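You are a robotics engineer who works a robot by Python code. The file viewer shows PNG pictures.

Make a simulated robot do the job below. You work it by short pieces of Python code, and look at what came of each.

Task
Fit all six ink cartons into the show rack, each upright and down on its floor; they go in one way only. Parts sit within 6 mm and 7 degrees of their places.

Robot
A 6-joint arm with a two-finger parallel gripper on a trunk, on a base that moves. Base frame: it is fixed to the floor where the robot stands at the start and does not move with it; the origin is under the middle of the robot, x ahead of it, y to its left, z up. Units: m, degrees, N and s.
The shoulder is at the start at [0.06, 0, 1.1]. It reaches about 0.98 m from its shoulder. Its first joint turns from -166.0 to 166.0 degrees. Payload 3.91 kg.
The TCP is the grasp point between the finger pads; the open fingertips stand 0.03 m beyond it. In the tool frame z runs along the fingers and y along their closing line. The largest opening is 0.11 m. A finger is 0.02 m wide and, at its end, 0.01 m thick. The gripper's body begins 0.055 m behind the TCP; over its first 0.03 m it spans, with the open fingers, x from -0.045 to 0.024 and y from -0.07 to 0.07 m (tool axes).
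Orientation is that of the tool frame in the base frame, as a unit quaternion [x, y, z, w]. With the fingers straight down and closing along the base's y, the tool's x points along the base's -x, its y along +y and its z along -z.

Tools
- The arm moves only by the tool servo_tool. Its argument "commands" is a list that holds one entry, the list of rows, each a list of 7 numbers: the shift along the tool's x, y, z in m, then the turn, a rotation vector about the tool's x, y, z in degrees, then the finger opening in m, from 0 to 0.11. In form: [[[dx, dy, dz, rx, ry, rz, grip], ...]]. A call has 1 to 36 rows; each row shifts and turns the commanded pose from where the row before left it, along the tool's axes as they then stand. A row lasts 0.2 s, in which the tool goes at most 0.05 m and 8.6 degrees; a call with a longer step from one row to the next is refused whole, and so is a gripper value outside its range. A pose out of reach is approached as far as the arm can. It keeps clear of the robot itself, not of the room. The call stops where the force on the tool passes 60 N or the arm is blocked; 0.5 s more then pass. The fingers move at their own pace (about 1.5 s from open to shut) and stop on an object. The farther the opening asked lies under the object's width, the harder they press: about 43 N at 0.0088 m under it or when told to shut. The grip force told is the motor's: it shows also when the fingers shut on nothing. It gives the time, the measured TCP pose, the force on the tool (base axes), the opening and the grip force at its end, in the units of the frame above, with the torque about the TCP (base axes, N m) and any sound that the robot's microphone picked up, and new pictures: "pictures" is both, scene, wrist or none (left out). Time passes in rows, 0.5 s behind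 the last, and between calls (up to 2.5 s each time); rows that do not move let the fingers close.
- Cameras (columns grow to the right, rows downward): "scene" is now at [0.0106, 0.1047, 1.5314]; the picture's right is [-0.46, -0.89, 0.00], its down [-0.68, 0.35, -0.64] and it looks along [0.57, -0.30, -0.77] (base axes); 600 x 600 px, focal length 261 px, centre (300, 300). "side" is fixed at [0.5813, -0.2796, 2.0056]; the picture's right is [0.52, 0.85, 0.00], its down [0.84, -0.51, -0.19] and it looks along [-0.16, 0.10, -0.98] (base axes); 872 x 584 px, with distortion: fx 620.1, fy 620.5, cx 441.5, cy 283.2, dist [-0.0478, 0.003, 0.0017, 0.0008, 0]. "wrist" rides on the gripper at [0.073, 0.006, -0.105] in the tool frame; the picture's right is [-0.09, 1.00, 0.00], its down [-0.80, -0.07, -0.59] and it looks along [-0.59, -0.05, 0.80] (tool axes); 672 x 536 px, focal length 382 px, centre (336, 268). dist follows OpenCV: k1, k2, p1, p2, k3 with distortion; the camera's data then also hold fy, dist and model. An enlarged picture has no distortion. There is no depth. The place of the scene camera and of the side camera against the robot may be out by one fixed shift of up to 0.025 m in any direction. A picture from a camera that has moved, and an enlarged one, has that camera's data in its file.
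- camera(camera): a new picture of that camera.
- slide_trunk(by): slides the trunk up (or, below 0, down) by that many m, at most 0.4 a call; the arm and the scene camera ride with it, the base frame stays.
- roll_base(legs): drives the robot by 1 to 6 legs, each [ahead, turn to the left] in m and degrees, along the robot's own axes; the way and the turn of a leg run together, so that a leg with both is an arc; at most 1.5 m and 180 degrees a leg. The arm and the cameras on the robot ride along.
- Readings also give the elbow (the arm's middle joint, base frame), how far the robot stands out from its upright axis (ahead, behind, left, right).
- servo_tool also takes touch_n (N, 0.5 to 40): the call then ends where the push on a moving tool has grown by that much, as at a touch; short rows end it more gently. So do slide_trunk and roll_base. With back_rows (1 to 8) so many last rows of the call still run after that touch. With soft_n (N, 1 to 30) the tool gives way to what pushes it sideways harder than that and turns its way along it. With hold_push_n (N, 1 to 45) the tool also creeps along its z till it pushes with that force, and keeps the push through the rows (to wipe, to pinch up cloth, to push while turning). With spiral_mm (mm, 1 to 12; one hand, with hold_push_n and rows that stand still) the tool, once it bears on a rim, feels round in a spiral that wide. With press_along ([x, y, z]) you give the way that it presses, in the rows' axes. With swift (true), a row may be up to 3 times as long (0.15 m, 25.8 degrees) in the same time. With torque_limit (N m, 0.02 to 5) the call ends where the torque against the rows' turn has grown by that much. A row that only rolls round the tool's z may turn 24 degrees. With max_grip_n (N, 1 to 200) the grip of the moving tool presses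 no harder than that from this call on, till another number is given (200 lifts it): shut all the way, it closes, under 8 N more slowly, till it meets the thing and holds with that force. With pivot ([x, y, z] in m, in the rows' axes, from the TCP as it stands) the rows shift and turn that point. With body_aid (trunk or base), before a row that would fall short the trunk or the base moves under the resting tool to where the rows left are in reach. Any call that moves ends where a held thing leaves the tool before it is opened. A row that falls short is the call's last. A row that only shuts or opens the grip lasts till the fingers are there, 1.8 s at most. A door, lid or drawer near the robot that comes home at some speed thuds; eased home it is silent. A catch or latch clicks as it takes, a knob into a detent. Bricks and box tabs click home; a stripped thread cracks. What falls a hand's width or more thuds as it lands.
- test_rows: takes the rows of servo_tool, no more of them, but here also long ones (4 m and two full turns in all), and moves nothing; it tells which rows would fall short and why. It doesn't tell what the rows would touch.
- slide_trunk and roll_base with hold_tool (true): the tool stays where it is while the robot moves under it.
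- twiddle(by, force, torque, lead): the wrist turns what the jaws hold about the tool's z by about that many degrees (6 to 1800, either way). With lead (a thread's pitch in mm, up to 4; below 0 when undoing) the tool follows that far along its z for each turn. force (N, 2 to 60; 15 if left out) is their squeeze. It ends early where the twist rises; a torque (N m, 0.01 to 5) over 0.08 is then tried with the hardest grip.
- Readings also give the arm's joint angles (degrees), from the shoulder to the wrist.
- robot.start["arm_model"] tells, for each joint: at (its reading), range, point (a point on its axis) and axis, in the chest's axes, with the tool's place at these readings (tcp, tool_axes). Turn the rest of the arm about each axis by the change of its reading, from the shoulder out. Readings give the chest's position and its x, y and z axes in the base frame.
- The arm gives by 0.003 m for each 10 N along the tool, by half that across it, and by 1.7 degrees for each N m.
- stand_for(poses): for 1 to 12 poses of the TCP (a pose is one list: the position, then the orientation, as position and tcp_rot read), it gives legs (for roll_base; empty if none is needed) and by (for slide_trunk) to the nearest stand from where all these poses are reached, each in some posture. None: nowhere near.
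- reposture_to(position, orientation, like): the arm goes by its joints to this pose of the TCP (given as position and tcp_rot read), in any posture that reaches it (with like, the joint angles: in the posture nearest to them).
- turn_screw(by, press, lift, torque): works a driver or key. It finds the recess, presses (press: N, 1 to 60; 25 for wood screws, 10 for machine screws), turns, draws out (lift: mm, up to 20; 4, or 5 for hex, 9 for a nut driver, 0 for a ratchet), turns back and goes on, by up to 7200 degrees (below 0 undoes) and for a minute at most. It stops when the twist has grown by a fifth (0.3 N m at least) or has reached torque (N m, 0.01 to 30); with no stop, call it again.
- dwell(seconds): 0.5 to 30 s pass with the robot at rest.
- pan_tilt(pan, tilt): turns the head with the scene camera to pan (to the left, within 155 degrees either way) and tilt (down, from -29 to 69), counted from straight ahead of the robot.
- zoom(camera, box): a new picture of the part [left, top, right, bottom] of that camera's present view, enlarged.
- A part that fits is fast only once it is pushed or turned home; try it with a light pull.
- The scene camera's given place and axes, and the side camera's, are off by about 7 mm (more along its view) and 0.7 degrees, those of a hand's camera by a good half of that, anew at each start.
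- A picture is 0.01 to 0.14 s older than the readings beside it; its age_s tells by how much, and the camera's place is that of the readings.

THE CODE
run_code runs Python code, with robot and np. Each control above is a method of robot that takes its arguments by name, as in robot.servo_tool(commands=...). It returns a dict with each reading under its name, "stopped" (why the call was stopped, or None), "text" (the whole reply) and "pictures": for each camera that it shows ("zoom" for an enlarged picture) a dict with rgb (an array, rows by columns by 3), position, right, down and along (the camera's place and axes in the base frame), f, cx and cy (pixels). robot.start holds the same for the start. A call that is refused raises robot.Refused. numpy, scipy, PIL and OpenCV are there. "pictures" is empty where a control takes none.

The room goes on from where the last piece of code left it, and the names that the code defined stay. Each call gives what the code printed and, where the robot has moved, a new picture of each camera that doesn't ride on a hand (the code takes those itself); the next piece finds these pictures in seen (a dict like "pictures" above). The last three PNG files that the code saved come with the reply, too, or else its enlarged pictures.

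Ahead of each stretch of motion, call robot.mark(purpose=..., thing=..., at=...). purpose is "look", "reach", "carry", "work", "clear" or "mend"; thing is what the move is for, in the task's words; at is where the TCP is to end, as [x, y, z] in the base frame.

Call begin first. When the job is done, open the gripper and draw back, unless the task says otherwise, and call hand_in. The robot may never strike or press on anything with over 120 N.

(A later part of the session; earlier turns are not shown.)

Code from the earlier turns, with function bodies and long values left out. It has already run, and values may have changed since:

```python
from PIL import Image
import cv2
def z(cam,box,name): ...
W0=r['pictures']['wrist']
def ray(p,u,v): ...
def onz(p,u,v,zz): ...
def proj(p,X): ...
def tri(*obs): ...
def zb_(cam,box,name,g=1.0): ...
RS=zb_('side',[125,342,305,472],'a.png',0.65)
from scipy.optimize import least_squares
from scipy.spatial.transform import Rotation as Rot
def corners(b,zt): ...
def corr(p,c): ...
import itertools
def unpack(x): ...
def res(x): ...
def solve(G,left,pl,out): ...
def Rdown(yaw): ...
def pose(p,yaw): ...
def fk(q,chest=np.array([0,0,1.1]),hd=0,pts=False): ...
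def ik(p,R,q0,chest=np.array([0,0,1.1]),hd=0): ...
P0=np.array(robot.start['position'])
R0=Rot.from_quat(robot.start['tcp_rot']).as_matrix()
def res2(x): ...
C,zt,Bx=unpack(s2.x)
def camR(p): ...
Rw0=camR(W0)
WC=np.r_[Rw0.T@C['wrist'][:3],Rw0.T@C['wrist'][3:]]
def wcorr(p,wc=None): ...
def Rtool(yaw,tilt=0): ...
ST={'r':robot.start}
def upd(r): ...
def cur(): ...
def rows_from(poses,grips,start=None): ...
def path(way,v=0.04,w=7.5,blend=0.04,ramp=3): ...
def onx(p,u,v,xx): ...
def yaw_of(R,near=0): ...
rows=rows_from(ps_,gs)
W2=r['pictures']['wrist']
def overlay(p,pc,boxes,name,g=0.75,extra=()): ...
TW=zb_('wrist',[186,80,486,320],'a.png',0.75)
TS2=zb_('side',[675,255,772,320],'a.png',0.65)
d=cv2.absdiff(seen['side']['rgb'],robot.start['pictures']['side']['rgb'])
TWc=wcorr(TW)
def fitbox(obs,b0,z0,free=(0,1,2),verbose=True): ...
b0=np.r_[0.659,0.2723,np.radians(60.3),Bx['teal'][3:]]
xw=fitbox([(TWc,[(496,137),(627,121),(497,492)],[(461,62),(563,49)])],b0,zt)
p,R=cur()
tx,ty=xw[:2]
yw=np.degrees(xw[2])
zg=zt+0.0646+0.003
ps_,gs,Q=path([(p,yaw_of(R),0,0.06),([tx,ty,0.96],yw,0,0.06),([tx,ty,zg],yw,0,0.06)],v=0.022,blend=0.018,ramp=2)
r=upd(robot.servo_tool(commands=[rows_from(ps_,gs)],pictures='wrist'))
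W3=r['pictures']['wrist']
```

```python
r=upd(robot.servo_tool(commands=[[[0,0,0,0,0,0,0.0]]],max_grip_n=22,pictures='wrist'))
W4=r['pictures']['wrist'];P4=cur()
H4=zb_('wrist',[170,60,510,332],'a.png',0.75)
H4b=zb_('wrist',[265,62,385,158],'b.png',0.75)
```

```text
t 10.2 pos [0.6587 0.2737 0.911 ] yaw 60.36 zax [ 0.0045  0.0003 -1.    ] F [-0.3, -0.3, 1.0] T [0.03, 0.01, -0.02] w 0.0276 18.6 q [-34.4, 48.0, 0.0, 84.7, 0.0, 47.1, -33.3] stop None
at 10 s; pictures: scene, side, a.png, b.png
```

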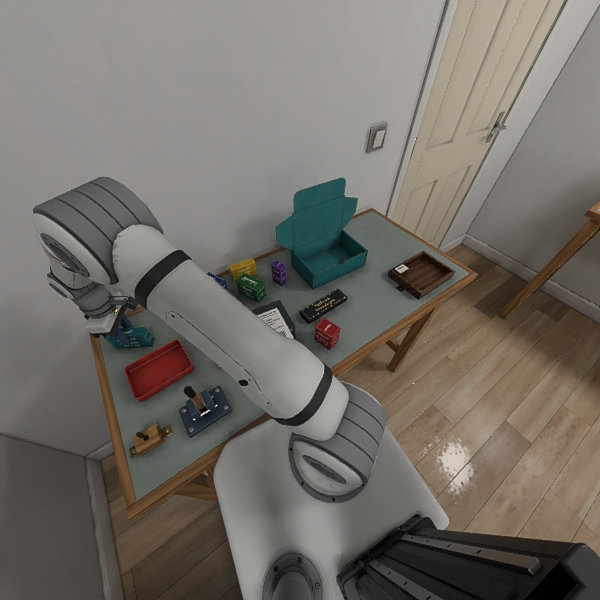

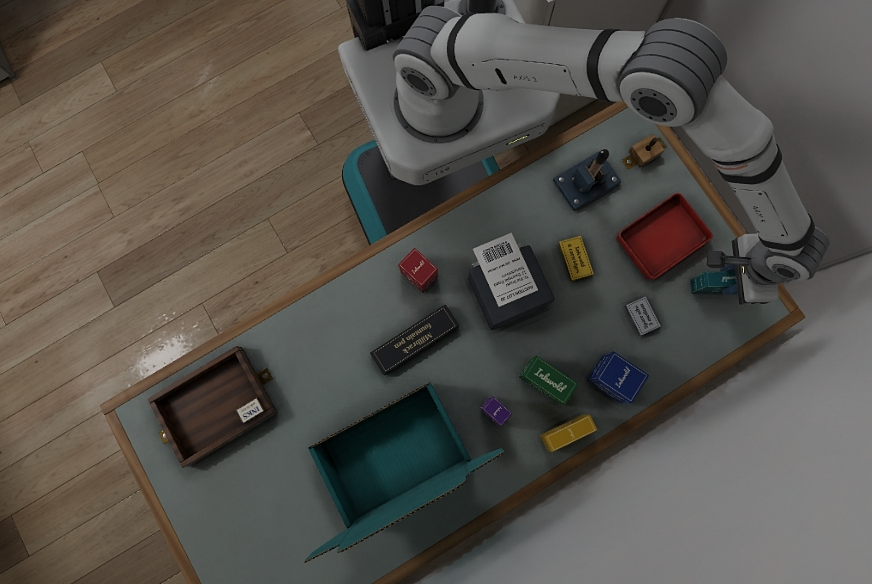

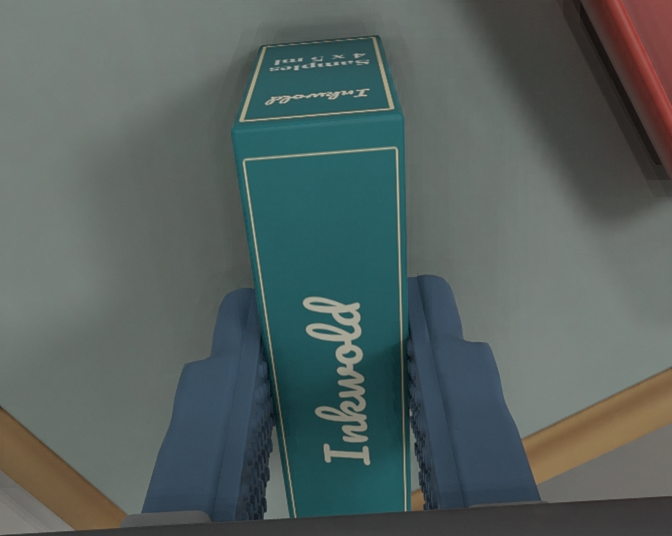

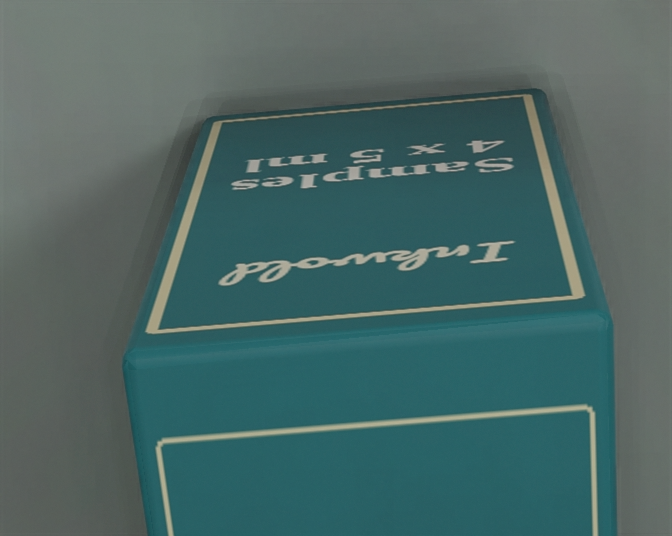

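```python
def mount(pic,P):
    p,R=P;M=R.as_matrix()
    return M.T@(np.array(pic['position'])-p),M.T@camR(pic)
print(mount(W0,(P0,Rot.from_matrix(R0))),mount(W4,P4))
xh=fitbox([(wcorr(H4b),[(122,356),(613,313)],[(206,117),(543,87)])],xw[:6],zt,free=(0,1,4,5))
print('in tool',P4[1].inv().apply(np.r_[xh[:2],zt]-P4[0]))
tgt=np.array([0.3165,-0.6125,0.957])
robot.mark(purpose='carry',thing='teal ink carton',at=[0.3165,-0.6125,0.918])
p,R=cur();y0=yaw_of(R)
ps_,gs,Q=path([(p,y0,0,0),(p+[0,0,0.115],y0,0,0),([0.33,-0.575,1.026],-90.3,0,0),(tgt,-90.3,0,0)],v=0.042,blend=0.07)
rows=rows_from(ps_,gs);print(len(rows));t=robot.test_rows(commands=[rows])['text'];print(t)
if 'every row' in t:
    r=upd(robot.servo_tool(commands=[rows],pictures='wrist'))
    W5=r['pictures']['wrist'];P5=cur()
    overlay(W5,wcorr(W5),[corners(Bx['rack'],zt)],'a.png')
```

```text
(array([ 0.0735,  0.0051, -0.1042]), array([[-0.0862, -0.8009, -0.5925],
       [ 0.9963, -0.0693, -0.0512],
       [ 0.    , -0.5947,  0.8039]])) (array([ 0.0752,  0.0056, -0.1041]), array([[-0.0898, -0.8003, -0.5928],
       [ 0.996 , -0.0736, -0.0514],
       [-0.0025, -0.595 ,  0.8037]]))
xy [0.6576 0.2738] yaw 60.41 dims [102.8997  27.3539  65.2489] z0 0.8413 rms 1.11
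in tool [0.0007 0.0013 0.0697]
28
every row is in reach
t 16.4 pos [ 0.3154 -0.6136  0.9577] yaw -90.32 zax [ 0.      0.0028 -1.    ] F [0.0, 1.0, -0.1] T [0.0, 0.0, 0.01] w 0.0274 21.2 q [63.4, 46.8, 0.0, 78.4, 0.0, 54.9, 19.4] stop None
at 16 s; pictures: scene, side, a.png
```

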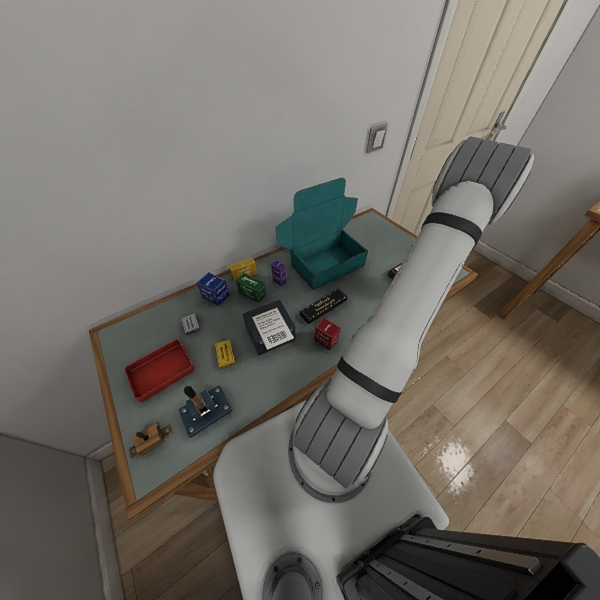

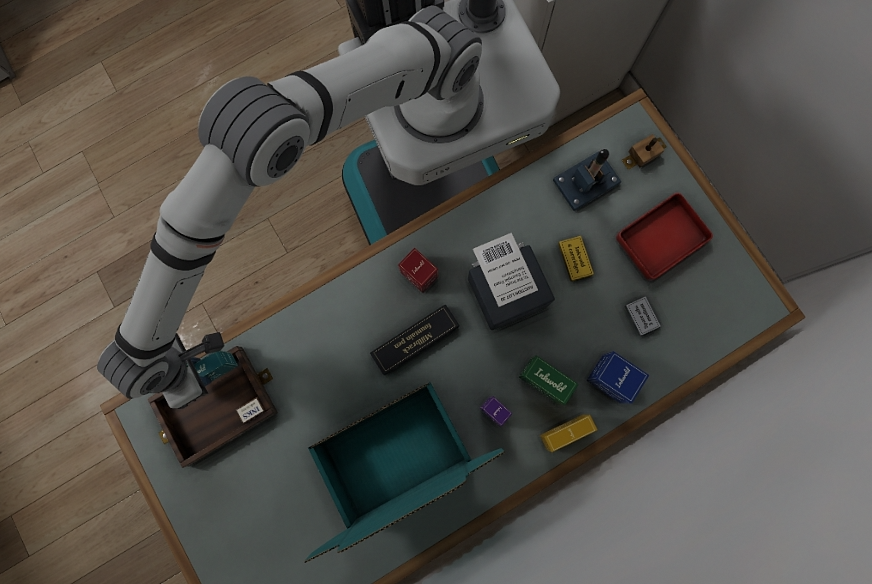

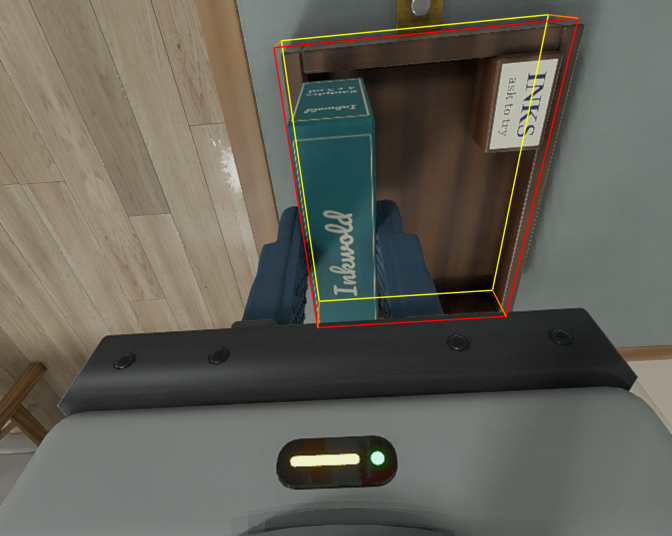

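```python
print(mount(W5,P5))
A5=zb_('wrist',[255,25,405,145],'a.png',0.55)
B5=zb_('wrist',[440,5,630,157],'b.png',0.55)
C5=zb_('wrist',[420,190,600,334],'c.png',0.55)
```

```text
(array([ 0.0722,  0.0073, -0.1048]), array([[-0.0862, -0.8013, -0.5921],
       [ 0.9963, -0.0681, -0.0529],
       [ 0.002 , -0.5944,  0.8042]]))
at 16 s; pictures: a.png, b.png, c.png
```

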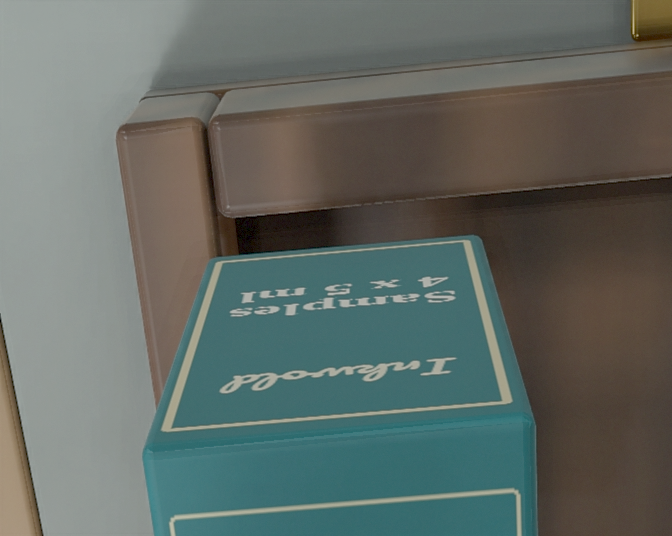

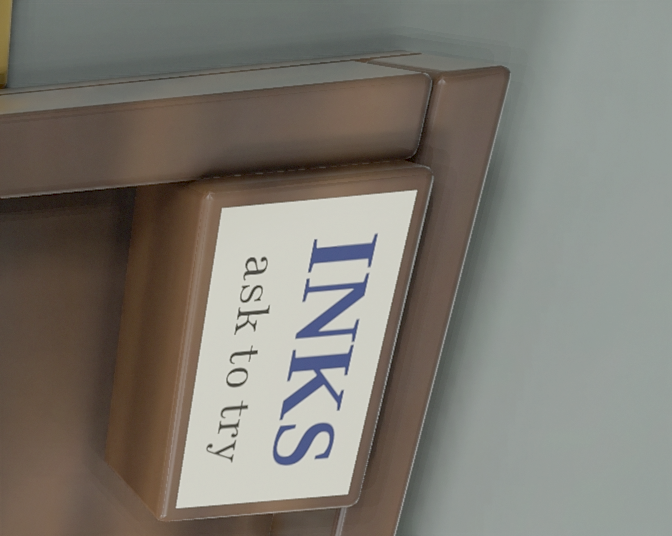

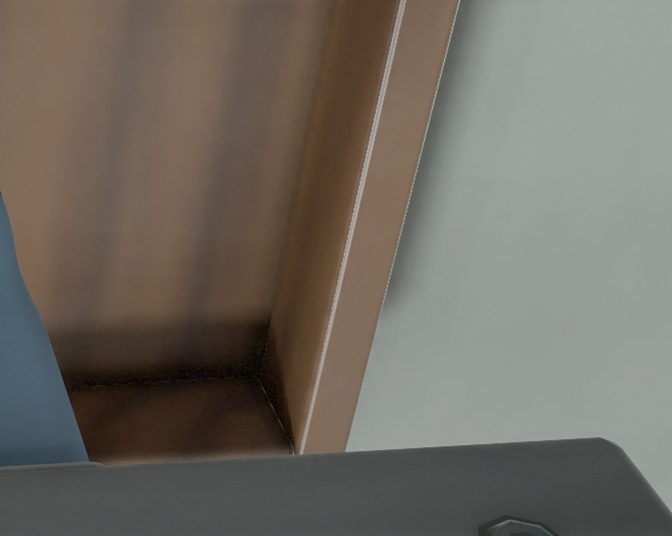

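```python
A5c,B5c,C5c=wcorr(A5),wcorr(B5),wcorr(C5)
zr=zt+0.030
x5=fitbox([(A5c,[(143,451),(536,417)],[(210,257),(482,234)])],np.r_[0.3154,-0.6136,np.radians(-90.3),0.1029,0.0278,0.065],0.888,free=(0,1))
x5=fitbox([(A5c,[(143,451),(536,417)],[(210,257),(482,234)])],np.r_[0.3154,-0.6136,np.radians(-90.3),0.1029,0.0278,0.065],0.888,free=(0,1,6))
print('outer',onz(A5c,117,125,zr),onz(B5c,510,67,zr),onz(C5c,460,0,zr),onz(C5c,345,452,zr),onz(A5c,153,400,zr))
print('inner',onz(A5c,218,217,zr),onz(A5c,672,177,zr),onz(B5c,0,198,zr),onz(B5c,416,158,zr),onz(B5c,337,520,zr),onz(C5c,398,0,zr),onz(C5c,297,455,zr))
for zz in (0.008,):
    print('floor',onz(C5c,257,376,zt+zz),onz(C5c,70,387,zt+zz),onz(C5c,332,0,zt+zz),onz(B5c,105,455,zt+zz),onz(B5c,135,190,zt+zz),onz(A5c,237,230,zt+zz))
print('block',[onz(B5c,*uv,zt+0.038) for uv in [(203,190),(433,167),(358,505),(160,521)]])
RSc=corr(RS,C['side'])
print('side inner',[onz(RSc,*uv,zr) for uv in [(163,266),(531,48),(300,526),(669,304)]])
print('side outer',[onz(RSc,*uv,zr) for uv in [(137,255),(540,17),(701,313),(290,561)]])
print('side block',[onz(RSc,*uv,zt+0.038) for uv in [(533,299),(629,243),(663,309),(566,365)]])
D5=zb_('side',[170,330,290,410],'a.png',0.55)
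```

```text
xy [ 0.3177 -0.6161] yaw -90.30 dims [102.9  27.8  65. ] z0 0.8880 rms 3.33
xy [ 0.3177 -0.6158] yaw -90.30 dims [102.9  27.8  65. ] z0 0.8889 rms 3.21
outer [ 0.2946 -0.5533  0.8713] [ 0.4339 -0.554   0.8713] [ 0.4341 -0.6356  0.8713] [ 0.4336 -0.7309  0.8713] [ 0.294  -0.5812  0.8713]
inner [ 0.304  -0.563   0.8713] [ 0.3532 -0.5634  0.8713] [ 0.3695 -0.5634  0.8713] [ 0.4244 -0.5635  0.8713] [ 0.4246 -0.6126  0.8713] [ 0.4245 -0.6348  0.8713] [ 0.4244 -0.7309  0.8713]
floor [ 0.4234 -0.729   0.8493] [ 0.3851 -0.7286  0.8493] [ 0.424  -0.6448  0.8493] [ 0.3947 -0.6067  0.8493] [ 0.3946 -0.5675  0.8493] [ 0.3041 -0.568   0.8493]
block [array([ 0.3939, -0.5635,  0.8793]), array([ 0.4229, -0.5635,  0.8793]), array([ 0.4233, -0.6074,  0.8793]), array([ 0.3945, -0.6073,  0.8793])]
side inner [array([ 0.3003, -0.727 ,  0.8713]), array([ 0.3004, -0.5597,  0.8713]), array([ 0.4194, -0.726 ,  0.8713]), array([ 0.4201, -0.5605,  0.8713])]
side outer [array([ 0.2909, -0.734 ,  0.8713]), array([ 0.2912, -0.5506,  0.8713]), array([ 0.43  , -0.5513,  0.8713]), array([ 0.4293, -0.7355,  0.8713])]
side block [array([ 0.3911, -0.6038,  0.8793]), array([ 0.3918, -0.5608,  0.8793]), array([ 0.4217, -0.5615,  0.8793]), array([ 0.4207, -0.6047,  0.8793])]
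at 16 s; pictures: a.png
```

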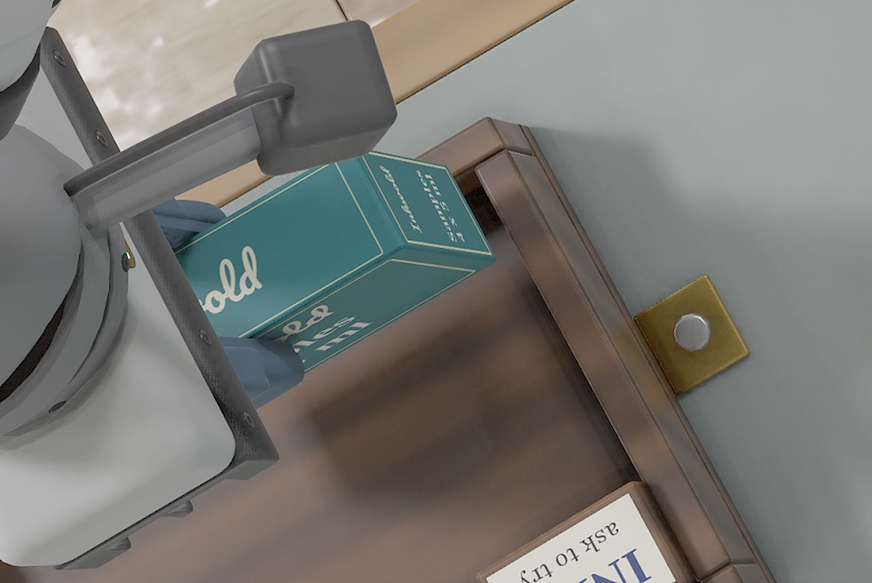

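```python
print([onz(A5c,*uv,0.8885) for uv in [(210,257),(482,234)]],[onz(A5c,*uv,0.9535) for uv in [(143,451),(536,417)]])
def relrows(ds,g,dyaw=0):
    p,R=cur();yaw=yaw_of(R);tl=ST.get('tilt',0);Rn=Rtool(yaw,tl);poses=[];q=p.copy()
    for i,d in enumerate(ds):
        q=q+np.array(d);poses.append((q.copy(),Rtool(yaw+dyaw,tl)))
    return rows_from(poses,[g]*len(ds) if np.isscalar(g) else g,start=(p,Rn))
rows=relrows([[0.0014,-0.0004,-0.005]]+[[0,0,-0.005]]*6+[[0,0,-0.003]]*3,0)
r=upd(robot.servo_tool(commands=[rows],touch_n=4,pictures='wrist'))
W6=r['pictures']['wrist'];P6=cur();print(mount(W6,P6),W6['position']-W5['position'])
A6=zb_('wrist',[240,30,420,174],'a.png',0.55)
```

```text
[array([ 0.3043, -0.5639,  0.8885]), array([ 0.3317, -0.5642,  0.8885])] [array([ 0.3042, -0.5647,  0.9535]), array([ 0.3318, -0.5648,  0.9535])]
t 18.9 pos [ 0.3186 -0.6133  0.9206] yaw -90.32 zax [ 0.      0.0028 -1.    ] F [-0.6, 0.0, 0.0] T [-0.01, 0.0, 0.03] w 0.0274 21.0 q [63.2, 50.0, 0.0, 79.0, 0.0, 51.2, 19.6] stop stopped in row 10: the force on the tool changed by as much as was asked; the commanded pose now lies on the row's line, as far along as the tool got
(array([ 0.0709,  0.0059, -0.1037]), array([[-0.0855, -0.8016, -0.5916],
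       [ 0.9963, -0.0674, -0.0528],
       [ 0.0025, -0.5941,  0.8045]])) [ 0.0018 -0.001  -0.0382]
at 19 s; pictures: scene, side, a.png
```

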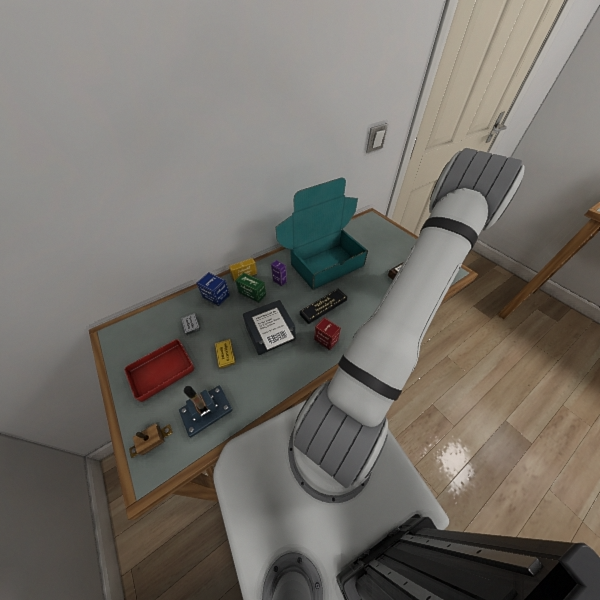

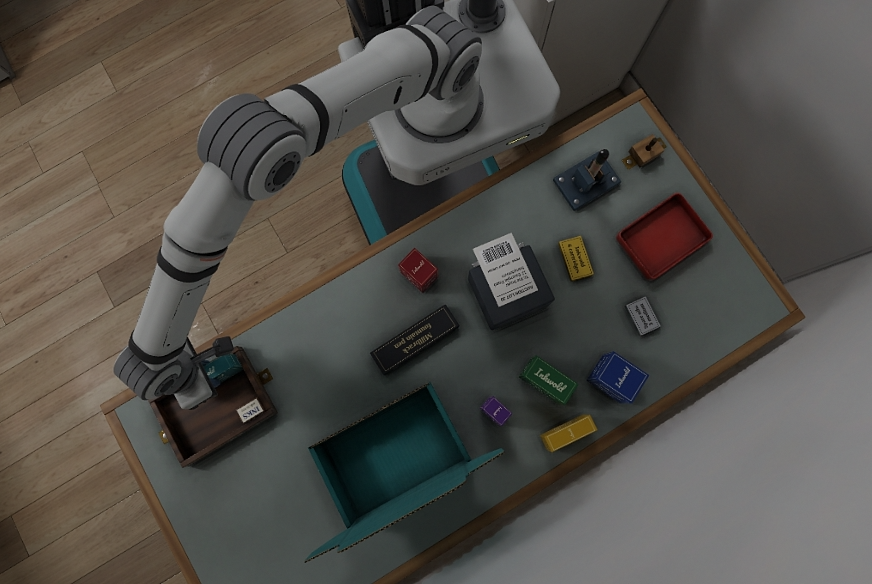

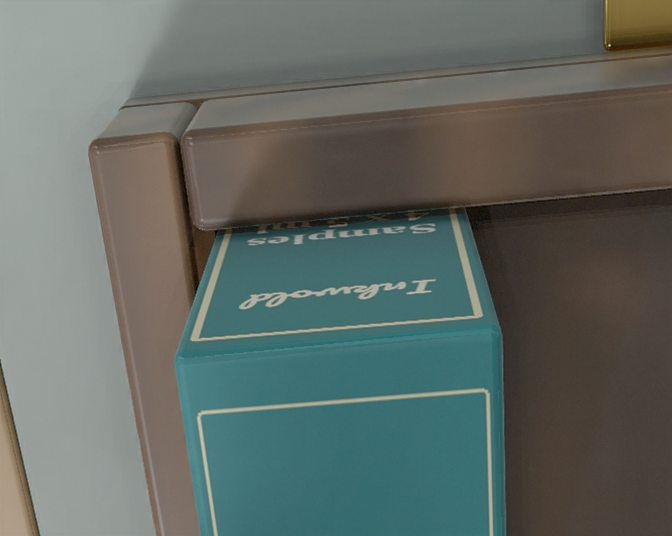

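```python
A6c=wcorr(A6)
zb6=0.8885-0.0382
print('carton top',[onz(A6c,*uv,zb6+0.065) for uv in [(176,358),(504,328)]])
print('wall',[onz(A6c,*uv,zr) for uv in [(192,231),(672,190),(88,145)]])
print('carton at rim',[onz(A6c,*uv,zr) for uv in [(217,230),(467,207)]])
D6=zb_('side',[170,330,290,410],'a.png',0.55)
```

```text
carton top [array([ 0.306 , -0.5657,  0.9153]), array([ 0.3337, -0.5657,  0.9153])]
wall [array([ 0.3034, -0.5643,  0.8713]), array([ 0.3553, -0.5648,  0.8713]), array([ 0.2938, -0.555 ,  0.8713])]
carton at rim [array([ 0.3061, -0.5645,  0.8713]), array([ 0.3334, -0.5645,  0.8713])]
at 19 s; pictures: a.png
```

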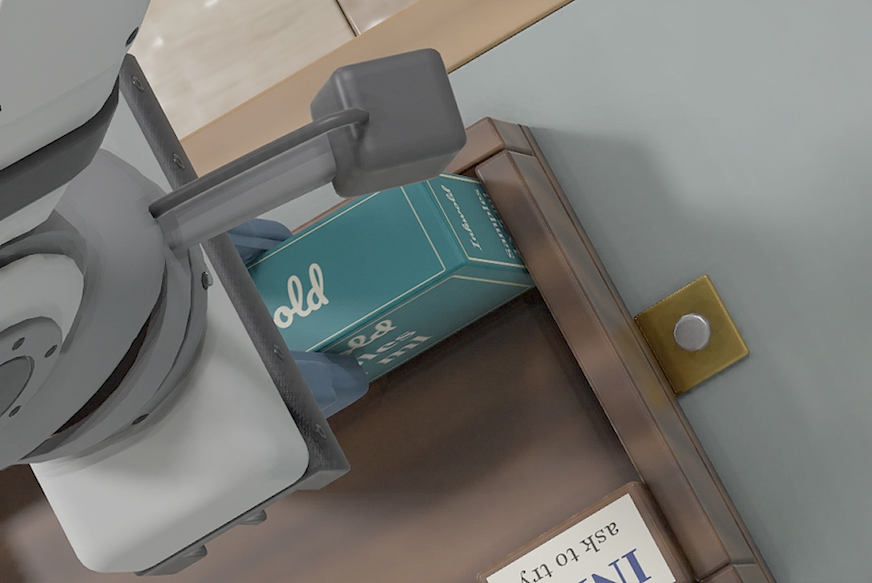

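```python
robot.mark(purpose='carry',thing='teal ink carton',at=[0.3163,-0.6127,0.9206])
r=upd(robot.servo_tool(commands=[relrows([[-0.0011,0.0003,0]]*2,0)],touch_n=4,pictures='wrist'))
W7=r['pictures']['wrist'];P7=cur()
A7=zb_('wrist',[240,30,420,174],'a.png',0.55)
```

```text
t 19.7 pos [ 0.3164 -0.6141  0.9204] yaw -90.16 zax [ 0.  0. -1.] F [1.3, -0.3, -0.8] T [-0.07, -0.06, 0.04] w 0.0274 20.9 q [63.3, 49.7, 0.0, 79.5, 0.0, 50.8, 19.4] stop None
at 20 s; pictures: scene, side, a.png
```

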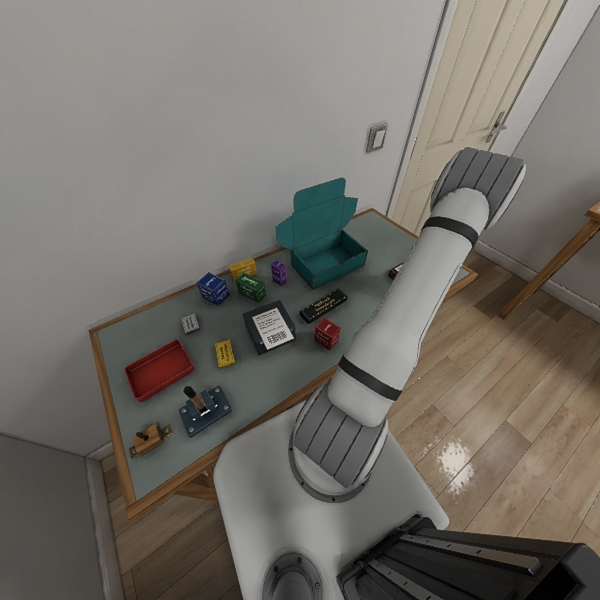

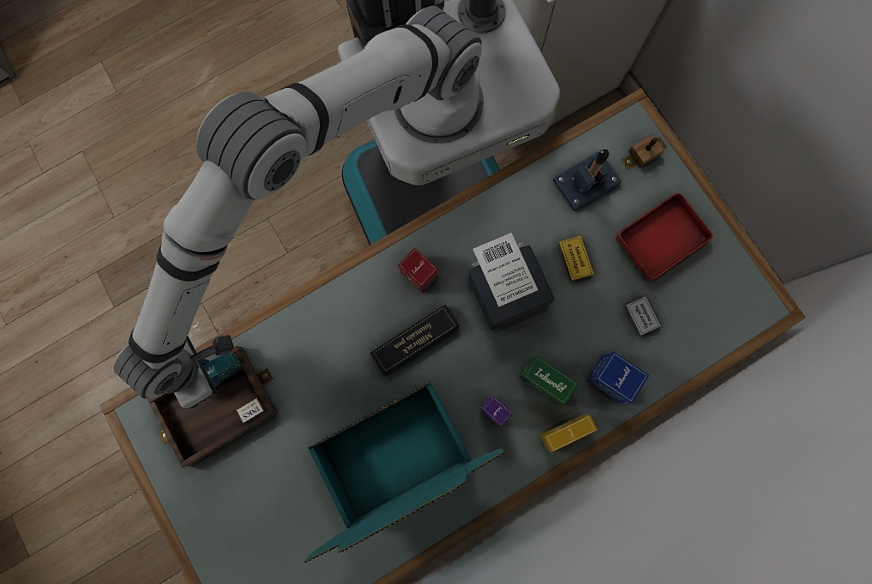

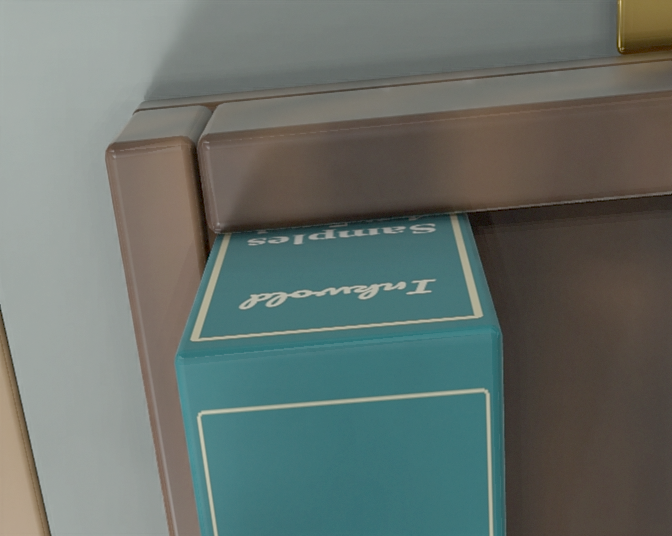

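```python
WC[:3]+=Rw0.T@(R0@np.array([0,-0.002,0]))
def boxpts(x0,x1,y0,y1,z0,z1,st=0.008):
    ax=[np.linspace(a,b,max(2,int(np.ceil((b-a)/st))+1)) for a,b in((x0,x1),(y0,y1),(z0,z1))]
    G=np.array(np.meshgrid(*ax,indexing='ij'));m=np.ones(G.shape[1:],bool);m[1:-1,1:-1,1:-1]=False
    return G[:,m].T
def handpts(g):
    h=g/2
    return {'fing':np.r_[boxpts(-.01,.01,h,h+.011,-.005,.03,.004),boxpts(-.01,.01,-h-.011,-h,-.005,.03,.004),boxpts(-.012,.012,h,h+.018,-.07,-.005),boxpts(-.012,.012,-h-.018,-h,-.07,-.005)],
     'body':boxpts(-.045,.026,-.058,.058,-.135,-.055),'cam':boxpts(.06,.105,-.012,.024,-.14,-.093),'back':boxpts(-.078,-.04,-.018,.018,-.135,-.085)}
def sphere(r,n=300):
    i=np.arange(n)+.5;ph=np.arccos(1-2*i/n);th=np.pi*(1+5**.5)*i
    return r*np.c_[np.cos(th)*np.sin(ph),np.sin(th)*np.sin(ph),np.cos(ph)]
WR=np.r_[sphere(0.08)+[0,0,-0.205],sphere(0.048)+[0,0,-0.14]]
def aab(x0,x1,y0,y1,z0,z1): return np.array([(x0+x1)/2,(y0+y1)/2,0,x1-x0,y1-y0,z1-z0,z0])
OB={'lid':aab(.668,.69,-.56,-.303,.84,1.14),'ear':aab(.678,.686,-.305,-.241,.92,1.052),'box':aab(.527,.68,-.535,-.284,.84,.92),
    'wall':aab(.806,1,-1,1,0,2),'printer':aab(.36,.535,-.145,-.01,.84,.925),'pen':aab(.42,.50,-.41,-.22,.84,.875)}
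for n in ['red','green','blue','yellow','purple']: OB[n]=np.r_[Bx[n],zt]
OB['teal']=aab(.302,.331,-.666,-.562,.85,.915);OB['rack']=aab(.291,.434,-.74,-.55,.84,.872);OB['block']=aab(.392,.424,-.608,-.56,.84,.88)
def sdist(Pw,b):
    c,s=np.cos(b[2]),np.sin(b[2]);d=Pw-[b[0],b[1],b[6]+b[5]/2]
    q=np.abs(np.c_[d[:,0]*c+d[:,1]*s,-d[:,0]*s+d[:,1]*c,d[:,2]])-b[3:6]/2
    return (np.linalg.norm(np.maximum(q,0),axis=1)+np.minimum(q.max(1),0)).min()
def check(poses,gs,held=None,skip=(),lim=0.035):
    out={}
    for i,((p,R),g) in enumerate(zip(poses,gs)):
        H=handpts(g);H['wrist']=WR
        if held is not None:H['held']=held
        for hn,hp in H.items():
            Pw=R.apply(hp)+p
            for n,b in OB.items():
                if n in skip:continue
                d=sdist(Pw,b)
                if d<lim and d<out.get(n,(9,))[0]:out[n]=(round(d,4),hn,i)
    print('rows',len(poses),'clearances',out)
yx,yy=Bx['yellow'][:2]
p,R=cur();y0=yaw_of(R,-90)
wayY=[(p,y0,0,0.055),(p+[0,0,0.09],y0,0,0.055),([0.53,-0.19,1.02],-93,0,0.055),([yx-0.012,yy+0.005,1.0],-96.8,0,0.055),([yx,yy,0.962],-96.8,0,0.055)]
ps_,gs,Q=path(wayY,v=0.042,blend=0.09)
check(ps_,gs)
check([(np.array([yx,yy,0.90]),Rtool(-96.8))],[0.055])
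print(Q[:7])
```

```text
rows 21 clearances {'teal': (np.float64(0.0129), 'fing', 0), 'rack': (np.float64(0.0319), 'fing', 0), 'wall': (np.float64(-0.0057), 'wrist', 20), 'green': (np.float64(0.0301), 'fing', 20)}
rows 1 clearances {'wall': (np.float64(-0.0057), 'wrist', 0), 'green': (np.float64(0.0032), 'fing', 0), 'yellow': (np.float64(0.0135), 'fing', 0)}
[[  0.3164  -0.6141   0.9339 -90.1621   0.       0.055 ]
 [  0.3164  -0.6141   0.9609 -90.1621   0.       0.055 ]
 [  0.3237  -0.5996   0.9958 -90.2591   0.       0.055 ]
 [  0.3407  -0.5658   1.0092 -90.4854   0.       0.055 ]
 [  0.3589  -0.5298   1.0123 -90.7263   0.       0.055 ]
 [  0.3771  -0.4936   1.0131 -90.9681   0.       0.055 ]
 [  0.3953  -0.4575   1.0139 -91.21     0.       0.055 ]]
at 20 s; pictures: none, as the robot has not moved
```

```python
WR=np.r_[sphere(0.06)+[0,0,-0.205],sphere(0.048)+[0,0,-0.14]]
p,R=cur();y0=yaw_of(R,-90)
robot.mark(purpose='clear',thing='teal ink carton',at=[float(p[0]),float(p[1]),0.99])
r=upd(robot.servo_tool(commands=[[[0,0,0,0,0,0,0.044]]]))
robot.mark(purpose='reach',thing='yellow ink carton',at=[float(yx),float(yy),0.90])
p,R=cur()
wayY=[(p,y0,0,0.044),(p+[0,0,0.095],y0,0,0.044),([0.53,-0.19,1.02],-93,0,0.044),([yx-0.012,yy+0.005,1.0],-96.8,0,0.044),([yx,yy,0.958],-96.8,0,0.044)]
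ps_,gs,Q=path(wayY,v=0.042,blend=0.09);check(ps_,gs)
r=upd(robot.servo_tool(commands=[rows_from(ps_,gs)],pictures='wrist'))
W8=r['pictures']['wrist'];P8=cur()
overlay(W8,wcorr(W8),[corners(Bx[n],zt) for n in('yellow','green','purple')],'a.png')
Y8=zb_('wrist',[200,70,480,294],'b.png',0.75)
K8=zb_('side',[135,335,295,475],'c.png',0.6)
```

```text
t 20.2 pos [ 0.3164 -0.6141  0.9203] yaw -90.16 zax [ 0.  0. -1.] F [-0.5, -0.7, -1.1] T [0.02, 0.01, 0.01] w 0.0442 0.1 q [63.3, 49.8, 0.0, 79.4, 0.0, 50.8, 19.4] stop None
rows 21 clearances {'teal': (np.float64(0.0074), 'fing', 0), 'rack': (np.float64(0.0319), 'fing', 0), 'wall': (np.float64(0.0135), 'body', 20), 'green': (np.float64(0.0288), 'fing', 20), 'yellow': (np.float64(0.0326), 'fing', 20)}
t 24.9 pos [ 0.7331 -0.1236  0.9556] yaw -96.97 zax [-0.0083  0.0033 -1.    ] F [-0.4, -0.9, 0.0] T [0.0, 0.01, 0.02] w 0.0442 0.1 q [3.0, 46.7, 0.0, 79.0, 0.1, 54.6, 86.6] stop None
at 25 s; pictures: scene, side, a.png, b.png, c.png
```

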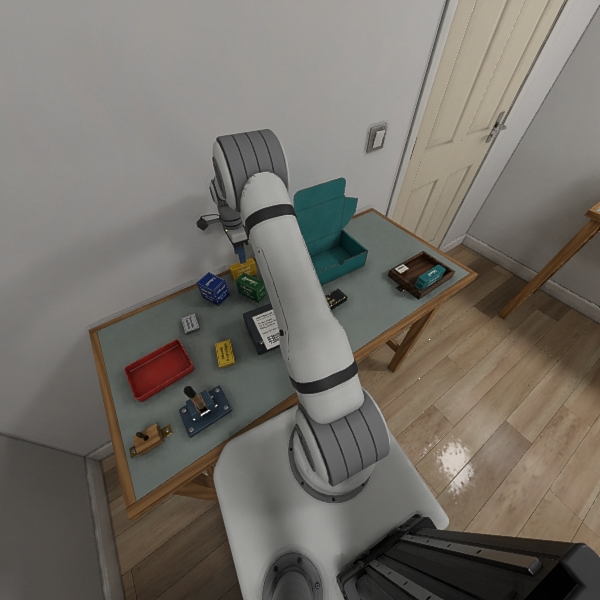

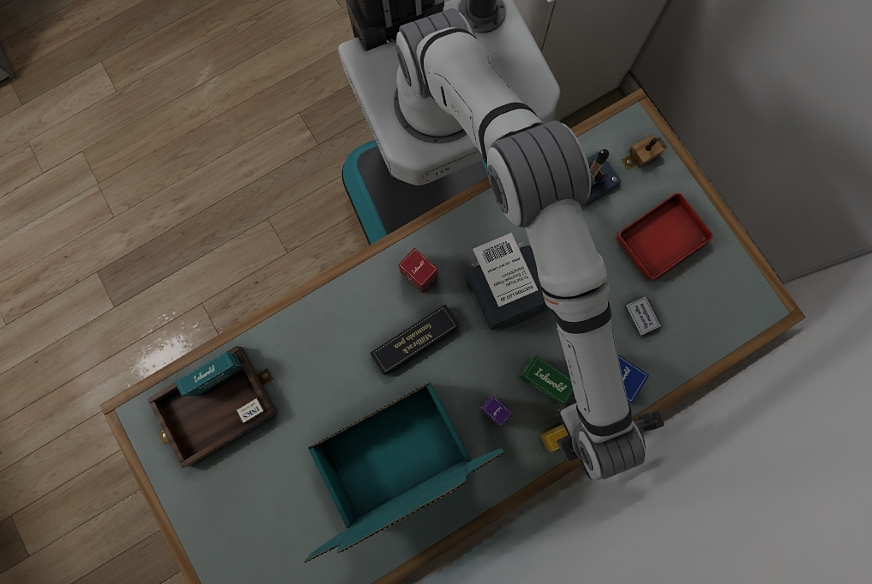

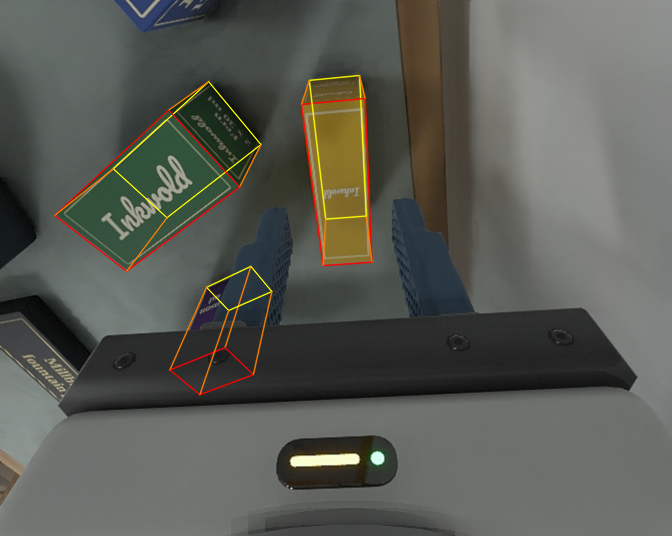

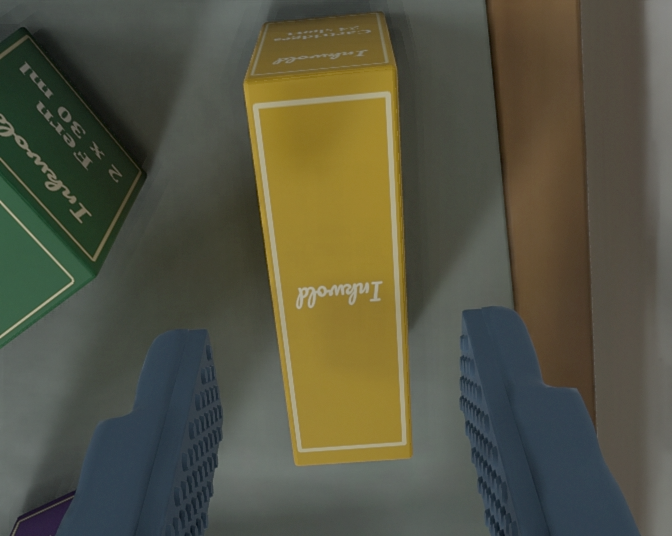

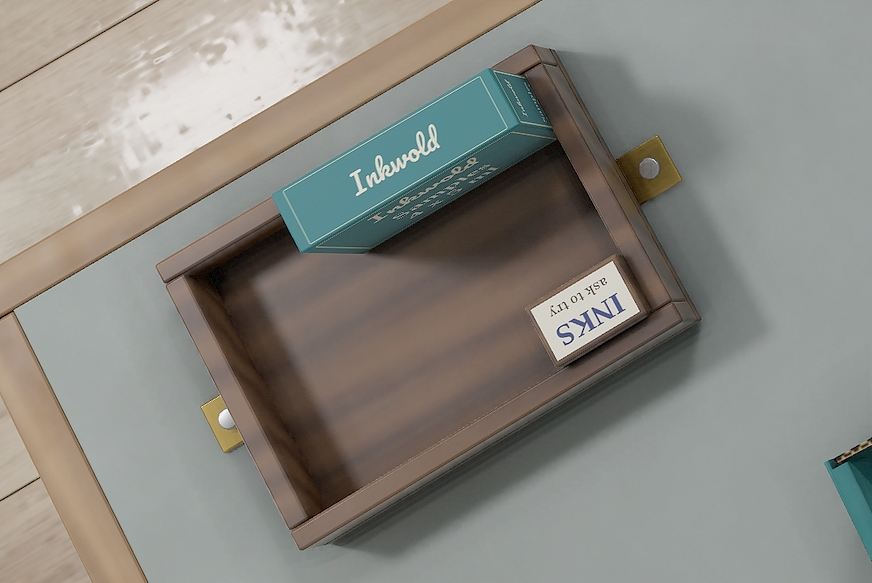

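```python
xy_=fitbox([(wcorr(Y8),[(244,82),(396,63),(412,459),(294,466)],[(265,23),(384,12)])],Bx['yellow'],zt,free=(0,1,2,3,4,5))
xt=fitbox([(corr(K8,C['side']),[(272,193),(489,68),(520,123),(302,252)],[(366,252)])],np.r_[.316,-.612,np.pi/2,Bx['teal'][3:]],0.850,free=(0,1,2,6))
# running estimate of the commanded pose: blend what was sent with what is read
def blend(A,B,k):
    return A[0]+k*(B[0]-A[0]),A[1]*Rot.from_rotvec(k*(A[1].inv()*B[1]).as_rotvec())
ST['cmd']=blend(ps_[-1],cur(),0.5)
def go(poses,gs,**kw):
    rows=rows_from(poses,gs,start=ST['cmd'])
    r=upd(robot.servo_tool(commands=[rows],**kw))
    if r['stopped']: ST['cmd']=(cur()[0],blend(poses[-1],cur(),0.3)[1])
    else: ST['cmd']=blend(poses[-1],cur(),0.35)
    return r
def grip(g,**kw):
    return upd(robot.servo_tool(commands=[[[0,0,0,0,0,0,g]]],**kw))
p,R=ST['cmd'];yw=np.degrees(xy_[2]);zg=zt+0.055+0.004
ps_,gs,Q=path([(p,yaw_of(R,-97),0,0.044),([*xy_[:2],p[2]-0.02],yw,0,0.044),([*xy_[:2],zg],yw,0,0.044)],v=0.022,blend=0.01,ramp=2)
if np.linalg.norm(xy_[:2]-p[:2])<0.006:
    r=go(ps_,gs)
    r=grip(0,max_grip_n=22,pictures='wrist');W9=r['pictures']['wrist'];P9=cur()
    Y9=zb_('wrist',[250,75,410,203],'a.png',0.75)
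    Image.fromarray(W9['rgb']).save('b.png')
```

```text
xy [ 0.7321 -0.1246] yaw -96.94 dims [87.9243 28.0136 54.5763] z0 0.8413 rms 1.37
xy [ 0.3119 -0.6145] yaw 89.72 dims [102.8997  28.2751  64.6377] z0 0.8386 rms 1.10
t 26.1 pos [ 0.7316 -0.1225  0.8991] yaw -97.06 zax [ 0.0013 -0.0015 -1.    ] F [-0.8, 0.8, -0.1] T [0.0, -0.03, 0.02] w 0.0442 0.1 q [3.0, 50.9, 0.0, 80.8, -0.1, 48.2, 86.8] stop None
t 27.2 pos [ 0.732  -0.1242  0.8997] yaw -97.06 zax [-0.0015 -0.0013 -1.    ] F [-0.2, -0.2, 1.1] T [0.0, 0.07, -0.01] w 0.0276 15.3 q [2.9, 51.0, 0.0, 80.6, -0.2, 48.3, 86.8] stop None
at 27 s; pictures: scene, side, a.png, b.png
```

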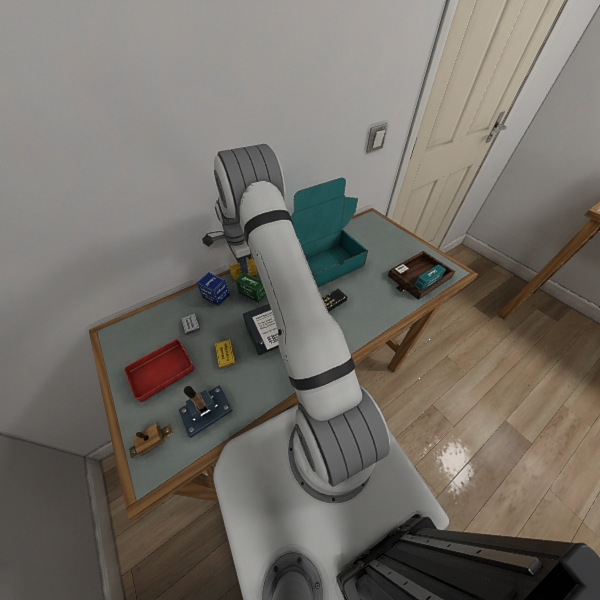

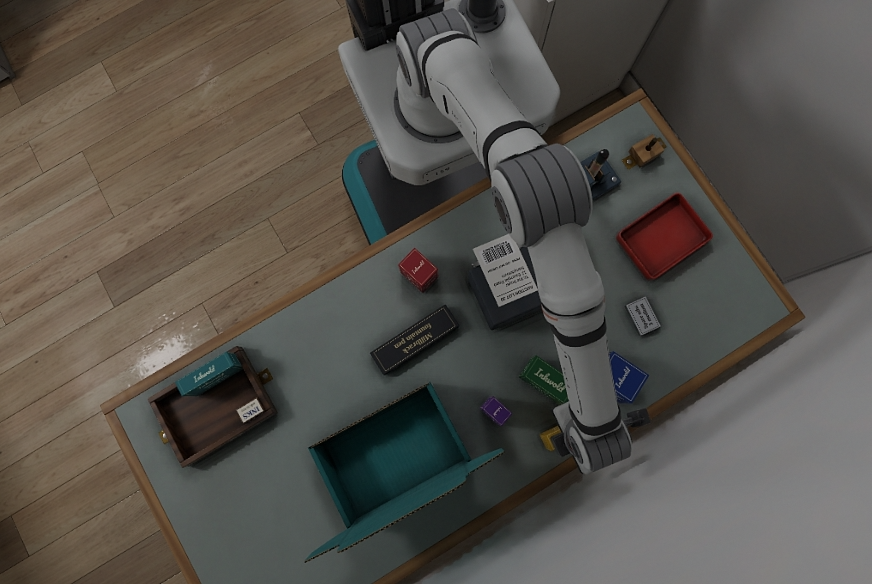

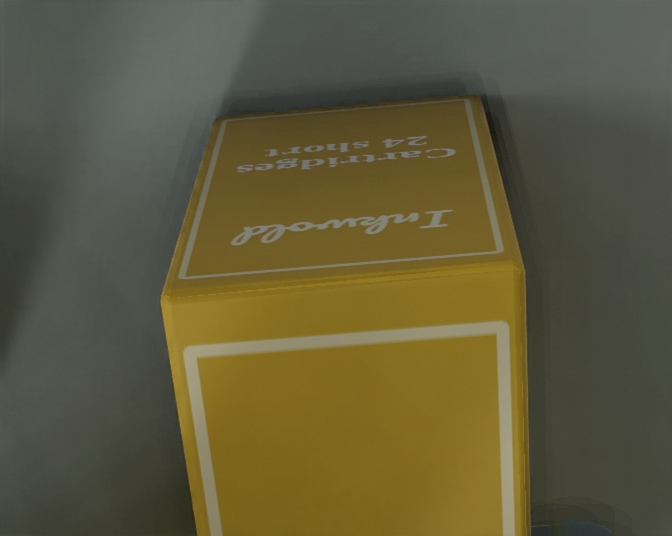

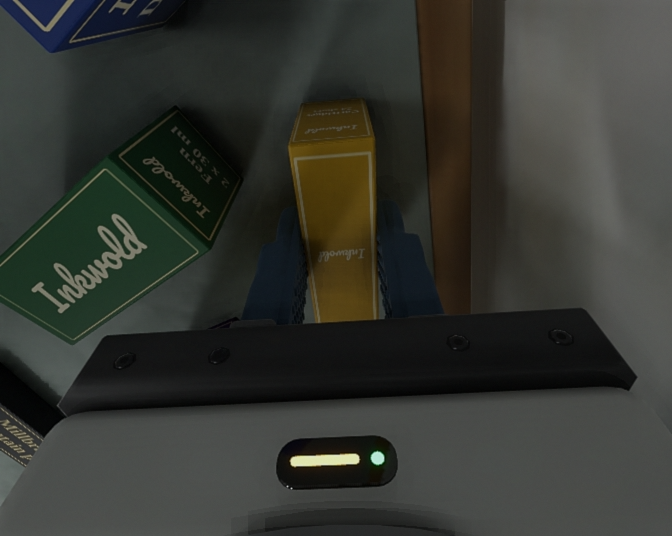

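```python
xt=fitbox([(corr(K8,C['side']),[(272,193),(489,68),(520,123),(302,252)],[])],np.r_[.316,-.612,np.pi/2,Bx['teal'][3:]],0.850,free=(0,1,2,3,4))
OB['teal']=aab(.302,.331,-.667,-.563,.85,.915)
def heldpts(lx,ly,H,zb,tilt=0,ox=0):
    P_=boxpts(ox-lx/2,ox+lx/2,-ly/2,ly/2,zb-H,zb,0.005)
    return Rot.from_euler('y',-tilt,degrees=True).apply(P_)
p,R=ST['cmd'];y0=yaw_of(R,-97);hb=p[2]-zt;print(hb)
tgt=np.array([0.3826,-0.6235,0.889+hb])
way=[(p,y0,0,0),(p+[-0.005,0,0.125],y0,0,0),([0.52,-0.19,1.025],-125,0,0),([0.388,-0.615,1.02],-180.2,0,0),(tgt,-180.2,0,0)]
ps_,gs,Q=path(way,v=0.042,blend=0.07)
check(ps_,[0.028]*len(ps_),held=heldpts(.088,.028,.055,hb),skip=('yellow',))
print(robot.test_rows(commands=[rows_from(ps_,gs,ST['cmd'])])['text']);print(Q[:6],Q[-6:])
```

```text
xy [ 0.3146 -0.6113] yaw 89.58 dims [102.1132  27.7703  64.6377] z0 0.8500 rms 0.55
0.0585698479088399
rows 22 clearances {'green': (np.float64(0.0217), 'fing', 0), 'wall': (np.float64(0.0139), 'body', 0), 'teal': (np.float64(0.0076), 'held', 21), 'rack': (np.float64(0.017), 'held', 21), 'block': (np.float64(0.0091), 'held', 21)}
every row is in reach
[[   0.7314   -0.1239    0.9134  -96.9777    0.        0.    ]
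 [   0.7303   -0.1239    0.9404  -96.9777    0.        0.    ]
 [   0.7269   -0.1244    0.9807  -97.2163    0.        0.    ]
 [   0.7056   -0.1308    1.0134  -99.9244    0.        0.    ]
 [   0.6689   -0.1424    1.0246 -104.8367    0.        0.    ]
 [   0.6303   -0.1548    1.0249 -110.0635    0.        0.    ]] [[   0.419    -0.5152    1.0212 -167.2413    0.        0.    ]
 [   0.407    -0.5539    1.0206 -172.2669    0.        0.    ]
 [   0.3949   -0.592     1.0143 -177.1168    0.        0.    ]
 [   0.3857   -0.6185    0.9877 -180.1655    0.        0.    ]
 [   0.3836   -0.6219    0.961  -180.2       0.        0.    ]
 [   0.3826   -0.6235    0.9476 -180.2       0.        0.    ]]
at 27 s; pictures: scene, side
```

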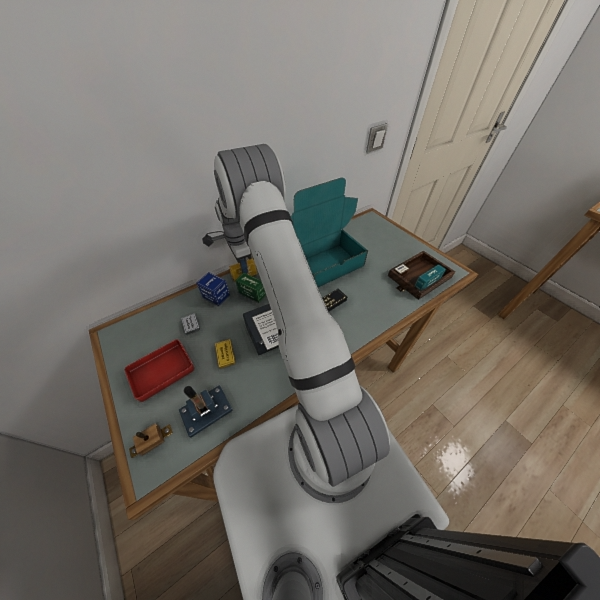

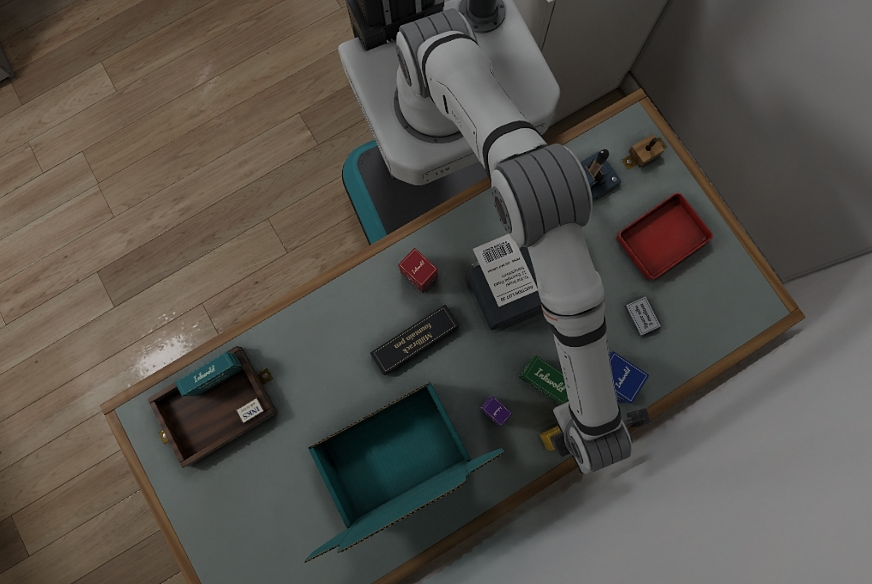

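```python
robot.mark(purpose='carry',thing='yellow ink carton',at=[0.3766,-0.6235,0.909])
r=go(ps_,gs,pictures='wrist');W10=r['pictures']['wrist'];P10=cur()
Image.fromarray((255*(W10['rgb']/255.)**0.65).astype(np.uint8)).save('a.png')
A10=zb_('wrist',[200,55,420,231],'b.png',0.55)
D10=zb_('side',[155,340,290,450],'c.png',0.55)
```

```text
t 32.1 pos [ 0.3848 -0.6233  0.9473] yaw -180.00 zax [-0.006 -0.    -1.   ] F [0.3, 0.0, 0.6] T [-0.05, 0.02, 0.01] w 0.0277 20.8 q [58.1, 52.7, 0.0, 68.7, -0.3, 58.7, 114.7] stop None
at 32 s; pictures: scene, side, a.png, b.png, c.png
```

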